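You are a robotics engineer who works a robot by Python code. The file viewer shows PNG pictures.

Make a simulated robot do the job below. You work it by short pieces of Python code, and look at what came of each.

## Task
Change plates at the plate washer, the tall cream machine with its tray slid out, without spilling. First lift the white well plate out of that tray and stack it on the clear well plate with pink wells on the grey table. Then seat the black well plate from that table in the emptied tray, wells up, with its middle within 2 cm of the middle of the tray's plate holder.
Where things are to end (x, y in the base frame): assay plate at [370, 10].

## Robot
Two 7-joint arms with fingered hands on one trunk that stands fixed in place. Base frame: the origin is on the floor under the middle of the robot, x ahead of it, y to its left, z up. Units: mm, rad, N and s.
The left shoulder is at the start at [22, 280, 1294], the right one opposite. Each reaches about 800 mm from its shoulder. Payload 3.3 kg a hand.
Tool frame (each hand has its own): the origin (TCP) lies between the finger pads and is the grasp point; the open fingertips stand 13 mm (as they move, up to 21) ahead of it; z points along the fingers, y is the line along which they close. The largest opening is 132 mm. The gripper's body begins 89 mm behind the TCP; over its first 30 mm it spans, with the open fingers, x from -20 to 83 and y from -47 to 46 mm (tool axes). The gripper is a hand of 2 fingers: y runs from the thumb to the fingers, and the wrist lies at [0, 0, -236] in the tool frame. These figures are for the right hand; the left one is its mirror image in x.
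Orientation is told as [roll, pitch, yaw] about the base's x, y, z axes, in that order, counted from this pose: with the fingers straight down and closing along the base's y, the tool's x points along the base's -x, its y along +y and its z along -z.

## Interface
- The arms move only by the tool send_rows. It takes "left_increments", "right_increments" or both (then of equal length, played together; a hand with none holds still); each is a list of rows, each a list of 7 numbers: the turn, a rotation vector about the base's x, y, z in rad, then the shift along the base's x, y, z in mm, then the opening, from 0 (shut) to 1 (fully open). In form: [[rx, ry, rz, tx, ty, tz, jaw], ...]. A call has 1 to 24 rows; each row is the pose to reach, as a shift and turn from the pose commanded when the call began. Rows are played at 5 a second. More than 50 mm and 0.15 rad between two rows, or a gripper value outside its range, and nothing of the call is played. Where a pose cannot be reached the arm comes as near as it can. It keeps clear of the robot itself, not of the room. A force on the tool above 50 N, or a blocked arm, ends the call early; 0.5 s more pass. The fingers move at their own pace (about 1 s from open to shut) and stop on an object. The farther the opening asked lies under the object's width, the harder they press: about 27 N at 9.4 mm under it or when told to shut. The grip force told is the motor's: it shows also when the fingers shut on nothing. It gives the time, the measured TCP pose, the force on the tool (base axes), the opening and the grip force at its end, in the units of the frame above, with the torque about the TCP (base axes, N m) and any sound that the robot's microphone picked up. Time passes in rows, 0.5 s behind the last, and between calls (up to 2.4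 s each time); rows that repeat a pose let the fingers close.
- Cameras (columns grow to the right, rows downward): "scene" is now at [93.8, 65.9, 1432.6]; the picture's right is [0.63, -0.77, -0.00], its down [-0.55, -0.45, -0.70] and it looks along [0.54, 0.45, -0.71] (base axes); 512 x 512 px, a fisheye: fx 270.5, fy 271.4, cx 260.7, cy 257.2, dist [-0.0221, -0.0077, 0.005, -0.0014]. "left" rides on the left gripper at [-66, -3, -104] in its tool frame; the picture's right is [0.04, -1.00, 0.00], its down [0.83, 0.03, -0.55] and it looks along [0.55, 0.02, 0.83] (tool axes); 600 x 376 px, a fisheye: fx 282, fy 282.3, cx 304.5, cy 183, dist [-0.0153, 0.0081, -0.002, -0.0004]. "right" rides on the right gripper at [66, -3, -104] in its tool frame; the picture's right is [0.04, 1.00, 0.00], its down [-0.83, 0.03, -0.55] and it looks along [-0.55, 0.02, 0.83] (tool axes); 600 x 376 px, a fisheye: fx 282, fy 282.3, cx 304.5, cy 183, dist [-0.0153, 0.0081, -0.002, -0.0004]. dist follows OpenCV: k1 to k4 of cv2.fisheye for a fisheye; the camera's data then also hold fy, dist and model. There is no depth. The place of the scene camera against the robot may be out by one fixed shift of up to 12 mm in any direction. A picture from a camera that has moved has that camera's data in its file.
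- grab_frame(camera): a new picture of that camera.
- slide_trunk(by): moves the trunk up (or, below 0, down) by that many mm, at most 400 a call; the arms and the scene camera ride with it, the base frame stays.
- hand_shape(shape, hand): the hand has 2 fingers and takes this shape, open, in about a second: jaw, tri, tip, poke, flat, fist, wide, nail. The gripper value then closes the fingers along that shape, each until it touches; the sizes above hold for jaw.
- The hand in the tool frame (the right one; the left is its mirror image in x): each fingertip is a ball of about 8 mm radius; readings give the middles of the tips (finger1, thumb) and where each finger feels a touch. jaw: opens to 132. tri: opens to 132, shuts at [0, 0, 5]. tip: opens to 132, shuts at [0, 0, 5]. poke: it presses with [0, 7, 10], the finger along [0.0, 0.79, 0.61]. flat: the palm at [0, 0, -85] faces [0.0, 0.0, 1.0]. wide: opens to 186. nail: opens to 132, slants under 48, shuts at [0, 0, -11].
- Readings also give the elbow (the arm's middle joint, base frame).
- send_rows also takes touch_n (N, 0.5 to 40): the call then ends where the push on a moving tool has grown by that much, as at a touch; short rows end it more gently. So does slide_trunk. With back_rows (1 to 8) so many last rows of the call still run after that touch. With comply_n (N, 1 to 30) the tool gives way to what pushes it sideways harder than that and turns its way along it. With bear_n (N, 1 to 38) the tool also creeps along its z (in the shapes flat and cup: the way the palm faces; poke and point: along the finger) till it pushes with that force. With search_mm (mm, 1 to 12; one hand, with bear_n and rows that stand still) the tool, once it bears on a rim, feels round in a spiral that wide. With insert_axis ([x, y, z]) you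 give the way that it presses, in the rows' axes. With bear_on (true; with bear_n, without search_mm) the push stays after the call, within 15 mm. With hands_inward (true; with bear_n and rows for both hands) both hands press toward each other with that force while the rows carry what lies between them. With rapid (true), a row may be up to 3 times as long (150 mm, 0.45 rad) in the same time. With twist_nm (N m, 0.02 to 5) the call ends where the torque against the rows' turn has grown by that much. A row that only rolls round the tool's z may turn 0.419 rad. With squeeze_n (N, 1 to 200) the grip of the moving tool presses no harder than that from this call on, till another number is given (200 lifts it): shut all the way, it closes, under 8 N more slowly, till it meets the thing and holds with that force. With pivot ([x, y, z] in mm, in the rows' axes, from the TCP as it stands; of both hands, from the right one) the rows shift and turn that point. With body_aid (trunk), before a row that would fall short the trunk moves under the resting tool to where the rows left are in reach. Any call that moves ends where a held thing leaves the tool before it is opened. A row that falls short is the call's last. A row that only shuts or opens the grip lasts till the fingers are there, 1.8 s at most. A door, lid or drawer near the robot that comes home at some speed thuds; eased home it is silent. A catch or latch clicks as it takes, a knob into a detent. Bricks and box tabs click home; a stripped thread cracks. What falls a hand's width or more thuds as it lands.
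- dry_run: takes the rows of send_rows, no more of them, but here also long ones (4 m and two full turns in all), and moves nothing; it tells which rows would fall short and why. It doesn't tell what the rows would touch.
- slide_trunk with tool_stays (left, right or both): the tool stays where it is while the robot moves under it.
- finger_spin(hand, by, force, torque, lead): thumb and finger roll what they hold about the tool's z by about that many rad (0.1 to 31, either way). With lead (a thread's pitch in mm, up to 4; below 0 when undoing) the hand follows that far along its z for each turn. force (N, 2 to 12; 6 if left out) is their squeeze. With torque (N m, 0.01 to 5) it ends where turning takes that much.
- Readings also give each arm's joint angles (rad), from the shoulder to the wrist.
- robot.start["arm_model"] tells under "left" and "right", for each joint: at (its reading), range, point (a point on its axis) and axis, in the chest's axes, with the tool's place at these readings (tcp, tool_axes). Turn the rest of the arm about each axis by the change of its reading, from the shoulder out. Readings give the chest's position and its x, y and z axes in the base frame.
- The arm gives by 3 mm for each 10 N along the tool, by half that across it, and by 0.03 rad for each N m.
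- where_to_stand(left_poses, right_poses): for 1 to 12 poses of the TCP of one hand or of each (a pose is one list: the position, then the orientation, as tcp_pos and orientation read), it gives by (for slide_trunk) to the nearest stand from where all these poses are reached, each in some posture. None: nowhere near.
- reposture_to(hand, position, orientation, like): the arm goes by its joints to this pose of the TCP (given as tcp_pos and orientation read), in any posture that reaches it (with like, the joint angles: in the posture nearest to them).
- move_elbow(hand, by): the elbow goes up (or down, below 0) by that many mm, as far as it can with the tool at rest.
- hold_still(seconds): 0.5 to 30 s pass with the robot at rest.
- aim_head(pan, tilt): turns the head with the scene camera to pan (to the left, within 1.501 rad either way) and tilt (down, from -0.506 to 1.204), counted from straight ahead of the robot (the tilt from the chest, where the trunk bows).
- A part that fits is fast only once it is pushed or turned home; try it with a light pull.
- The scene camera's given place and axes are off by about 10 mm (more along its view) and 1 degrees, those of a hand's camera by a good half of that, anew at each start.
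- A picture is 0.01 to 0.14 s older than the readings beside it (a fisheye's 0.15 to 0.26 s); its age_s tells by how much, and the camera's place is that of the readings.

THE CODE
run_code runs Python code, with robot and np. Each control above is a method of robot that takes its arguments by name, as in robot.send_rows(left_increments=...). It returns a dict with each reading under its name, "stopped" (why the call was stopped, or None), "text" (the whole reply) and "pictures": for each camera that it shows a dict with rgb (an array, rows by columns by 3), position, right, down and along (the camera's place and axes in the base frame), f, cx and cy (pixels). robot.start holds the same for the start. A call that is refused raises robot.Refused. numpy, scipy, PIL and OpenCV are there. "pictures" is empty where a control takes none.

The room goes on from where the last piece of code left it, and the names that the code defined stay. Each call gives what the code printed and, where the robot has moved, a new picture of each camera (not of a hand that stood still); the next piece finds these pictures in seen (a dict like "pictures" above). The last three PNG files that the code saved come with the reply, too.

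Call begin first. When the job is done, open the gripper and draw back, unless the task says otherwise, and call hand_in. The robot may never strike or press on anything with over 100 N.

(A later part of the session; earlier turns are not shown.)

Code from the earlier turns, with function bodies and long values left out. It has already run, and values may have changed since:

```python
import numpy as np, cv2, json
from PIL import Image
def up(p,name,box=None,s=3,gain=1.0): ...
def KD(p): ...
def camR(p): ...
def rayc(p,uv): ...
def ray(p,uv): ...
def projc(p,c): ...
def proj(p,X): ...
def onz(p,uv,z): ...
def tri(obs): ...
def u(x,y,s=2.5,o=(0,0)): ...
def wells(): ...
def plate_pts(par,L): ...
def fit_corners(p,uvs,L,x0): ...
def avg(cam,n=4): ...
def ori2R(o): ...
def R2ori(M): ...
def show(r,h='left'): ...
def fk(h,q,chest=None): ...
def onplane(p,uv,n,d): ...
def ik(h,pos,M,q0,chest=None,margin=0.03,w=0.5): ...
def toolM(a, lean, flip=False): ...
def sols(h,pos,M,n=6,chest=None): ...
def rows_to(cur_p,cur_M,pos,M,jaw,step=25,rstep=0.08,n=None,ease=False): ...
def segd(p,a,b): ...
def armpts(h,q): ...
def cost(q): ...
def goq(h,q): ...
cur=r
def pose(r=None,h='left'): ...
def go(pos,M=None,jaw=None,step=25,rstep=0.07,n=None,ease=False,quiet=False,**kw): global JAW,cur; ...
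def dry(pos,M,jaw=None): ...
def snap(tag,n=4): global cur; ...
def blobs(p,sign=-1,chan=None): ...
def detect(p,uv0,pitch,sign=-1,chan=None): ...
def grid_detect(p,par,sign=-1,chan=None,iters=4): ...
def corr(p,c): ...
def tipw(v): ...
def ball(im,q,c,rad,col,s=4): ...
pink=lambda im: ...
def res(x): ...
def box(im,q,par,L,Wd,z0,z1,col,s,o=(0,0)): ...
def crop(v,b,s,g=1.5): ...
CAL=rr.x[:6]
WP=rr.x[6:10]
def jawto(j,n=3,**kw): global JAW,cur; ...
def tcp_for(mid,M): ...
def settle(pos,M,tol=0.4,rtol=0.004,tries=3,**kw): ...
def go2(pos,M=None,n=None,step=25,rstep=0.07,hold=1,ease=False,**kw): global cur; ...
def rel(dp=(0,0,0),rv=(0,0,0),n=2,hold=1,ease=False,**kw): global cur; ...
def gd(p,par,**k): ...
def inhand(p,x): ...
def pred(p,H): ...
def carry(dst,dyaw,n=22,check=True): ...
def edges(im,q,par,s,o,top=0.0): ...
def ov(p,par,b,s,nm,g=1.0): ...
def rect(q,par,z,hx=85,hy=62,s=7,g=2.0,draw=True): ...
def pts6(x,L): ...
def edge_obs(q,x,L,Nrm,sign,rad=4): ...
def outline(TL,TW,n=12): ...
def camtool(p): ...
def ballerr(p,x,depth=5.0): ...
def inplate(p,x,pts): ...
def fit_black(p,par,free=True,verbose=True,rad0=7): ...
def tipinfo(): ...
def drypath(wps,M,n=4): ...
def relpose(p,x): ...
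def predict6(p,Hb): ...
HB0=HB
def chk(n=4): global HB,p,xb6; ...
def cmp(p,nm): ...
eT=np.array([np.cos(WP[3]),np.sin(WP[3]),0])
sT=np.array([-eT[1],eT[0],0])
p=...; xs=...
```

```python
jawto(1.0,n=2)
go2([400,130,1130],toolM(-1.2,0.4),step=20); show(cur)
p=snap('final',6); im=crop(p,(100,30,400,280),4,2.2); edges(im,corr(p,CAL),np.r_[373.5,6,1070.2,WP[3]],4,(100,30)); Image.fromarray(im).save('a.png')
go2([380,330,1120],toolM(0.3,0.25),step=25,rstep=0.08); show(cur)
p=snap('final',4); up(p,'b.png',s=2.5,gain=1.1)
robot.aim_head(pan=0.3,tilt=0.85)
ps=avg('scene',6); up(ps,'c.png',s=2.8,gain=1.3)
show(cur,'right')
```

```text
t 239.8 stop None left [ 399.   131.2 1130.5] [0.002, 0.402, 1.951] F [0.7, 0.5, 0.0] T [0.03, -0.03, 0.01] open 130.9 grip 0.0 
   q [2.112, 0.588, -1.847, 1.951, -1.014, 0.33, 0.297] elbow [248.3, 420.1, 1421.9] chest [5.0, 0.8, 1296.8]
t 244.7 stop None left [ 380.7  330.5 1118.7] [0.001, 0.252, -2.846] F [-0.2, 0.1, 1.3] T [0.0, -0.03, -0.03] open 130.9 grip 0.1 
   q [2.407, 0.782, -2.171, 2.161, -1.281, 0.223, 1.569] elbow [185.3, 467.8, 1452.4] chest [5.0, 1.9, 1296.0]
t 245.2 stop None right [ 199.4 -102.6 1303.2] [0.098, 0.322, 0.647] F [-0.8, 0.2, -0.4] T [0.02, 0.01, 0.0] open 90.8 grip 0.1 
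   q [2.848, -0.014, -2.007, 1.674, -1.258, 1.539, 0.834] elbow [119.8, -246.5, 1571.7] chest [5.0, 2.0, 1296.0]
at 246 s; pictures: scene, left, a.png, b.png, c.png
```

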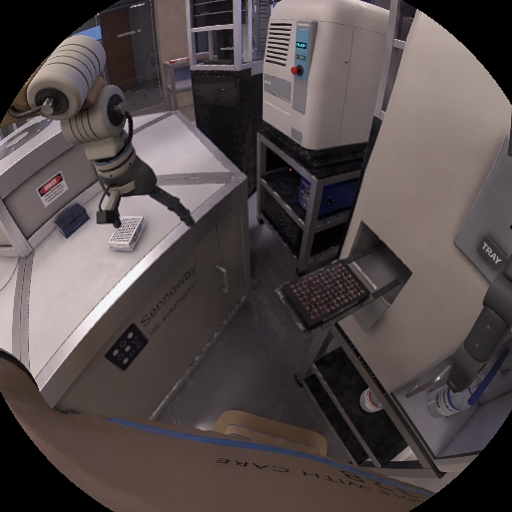

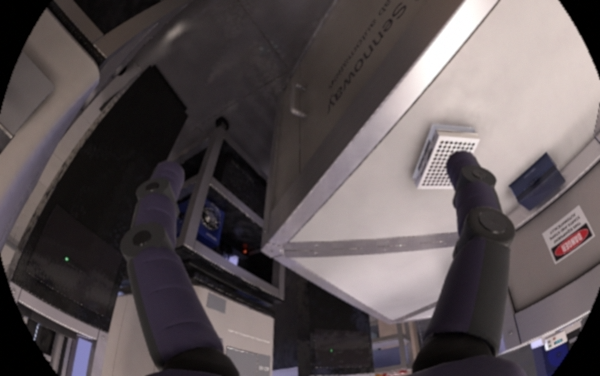

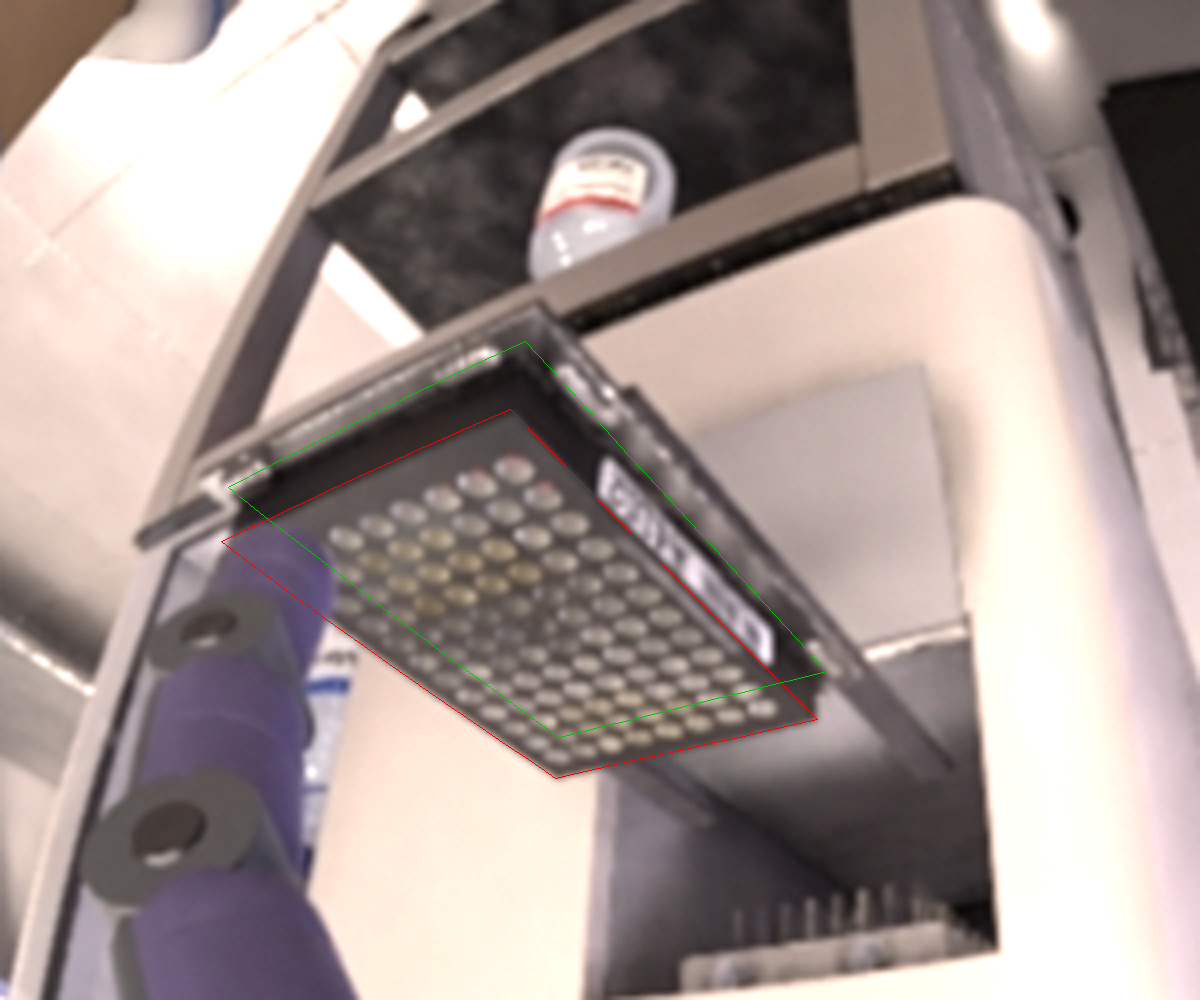

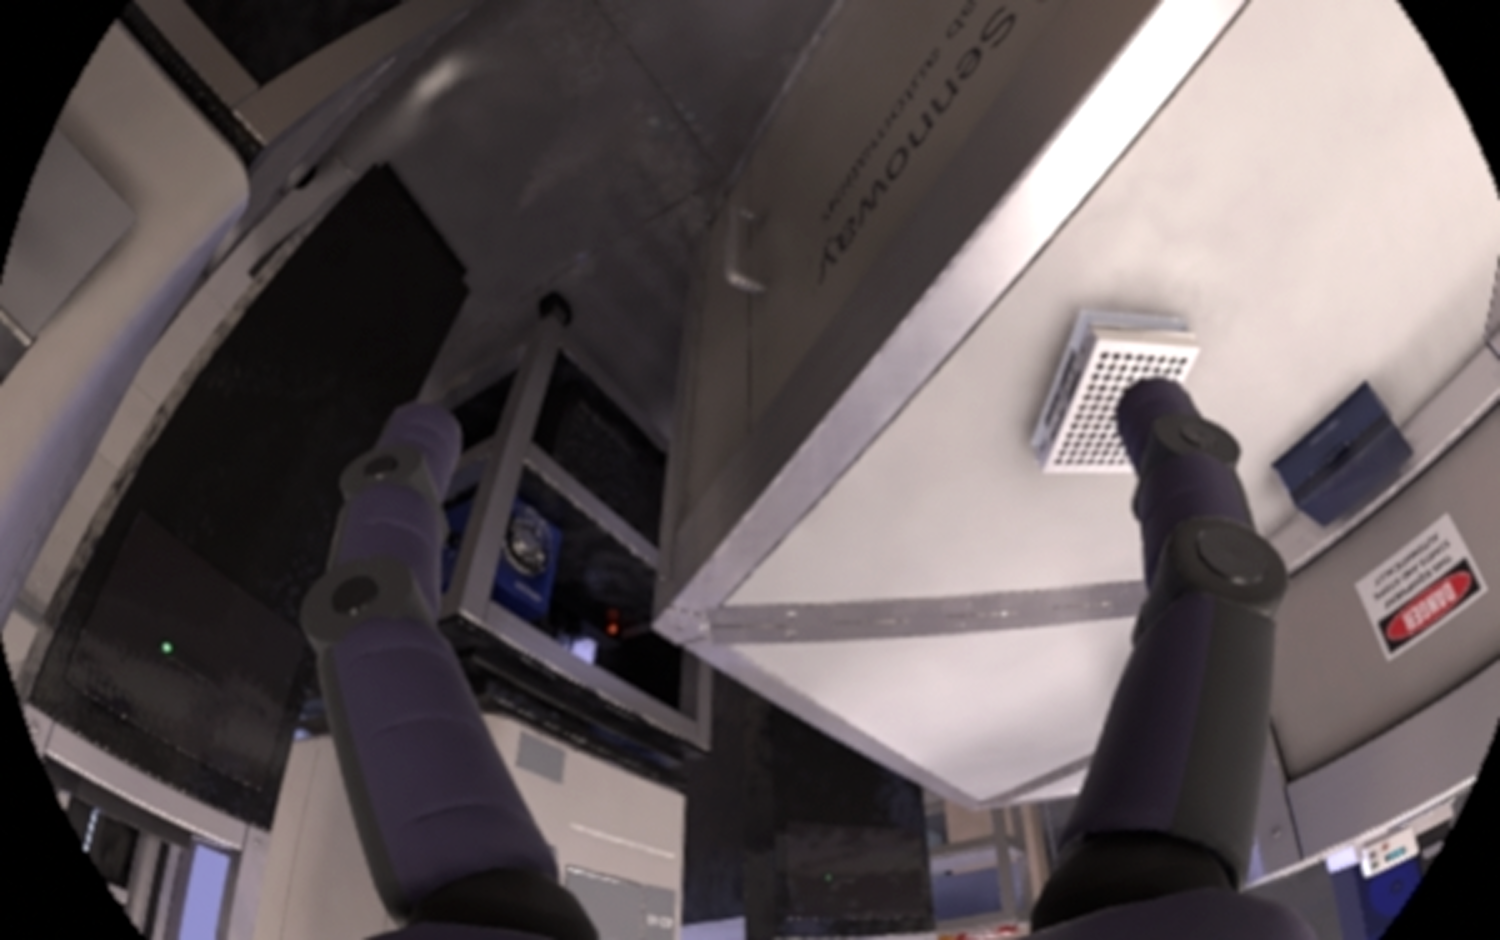

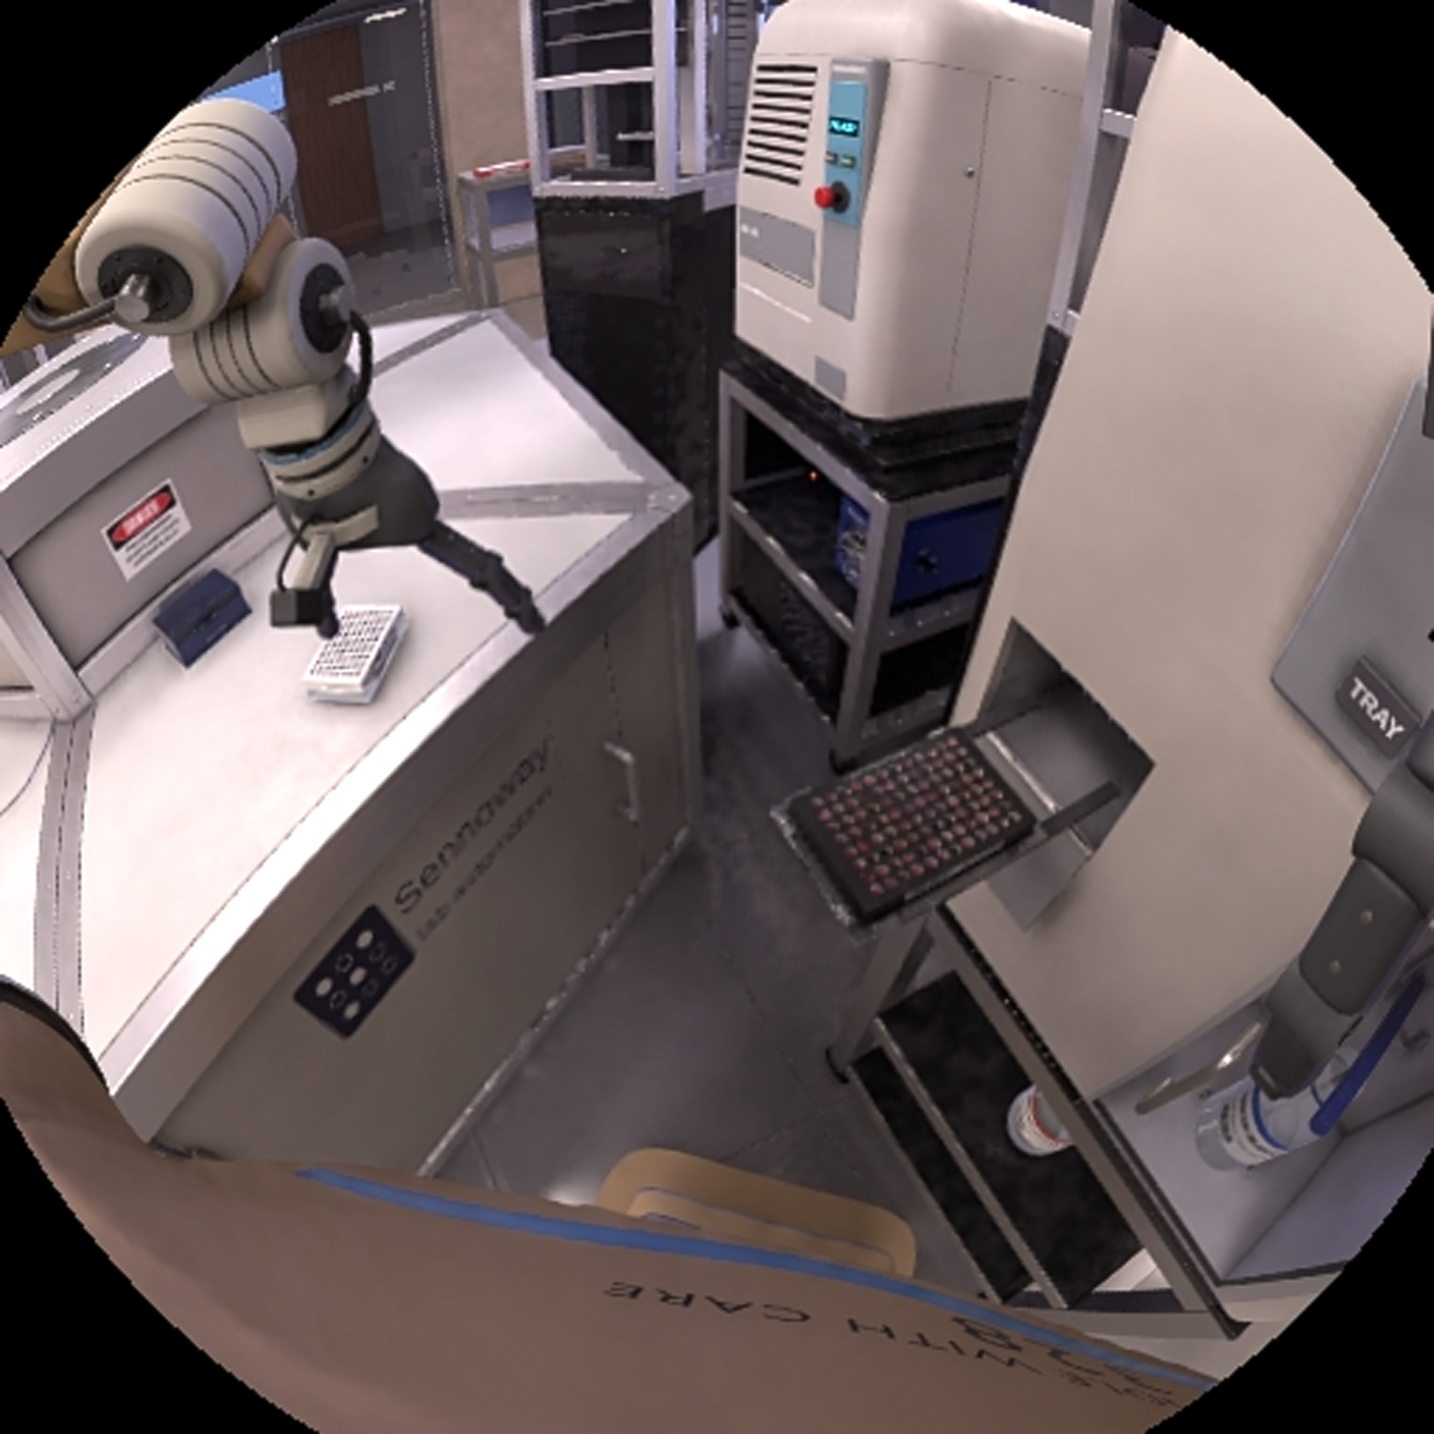

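Request:
hand_in()

```text
Handed in.
```

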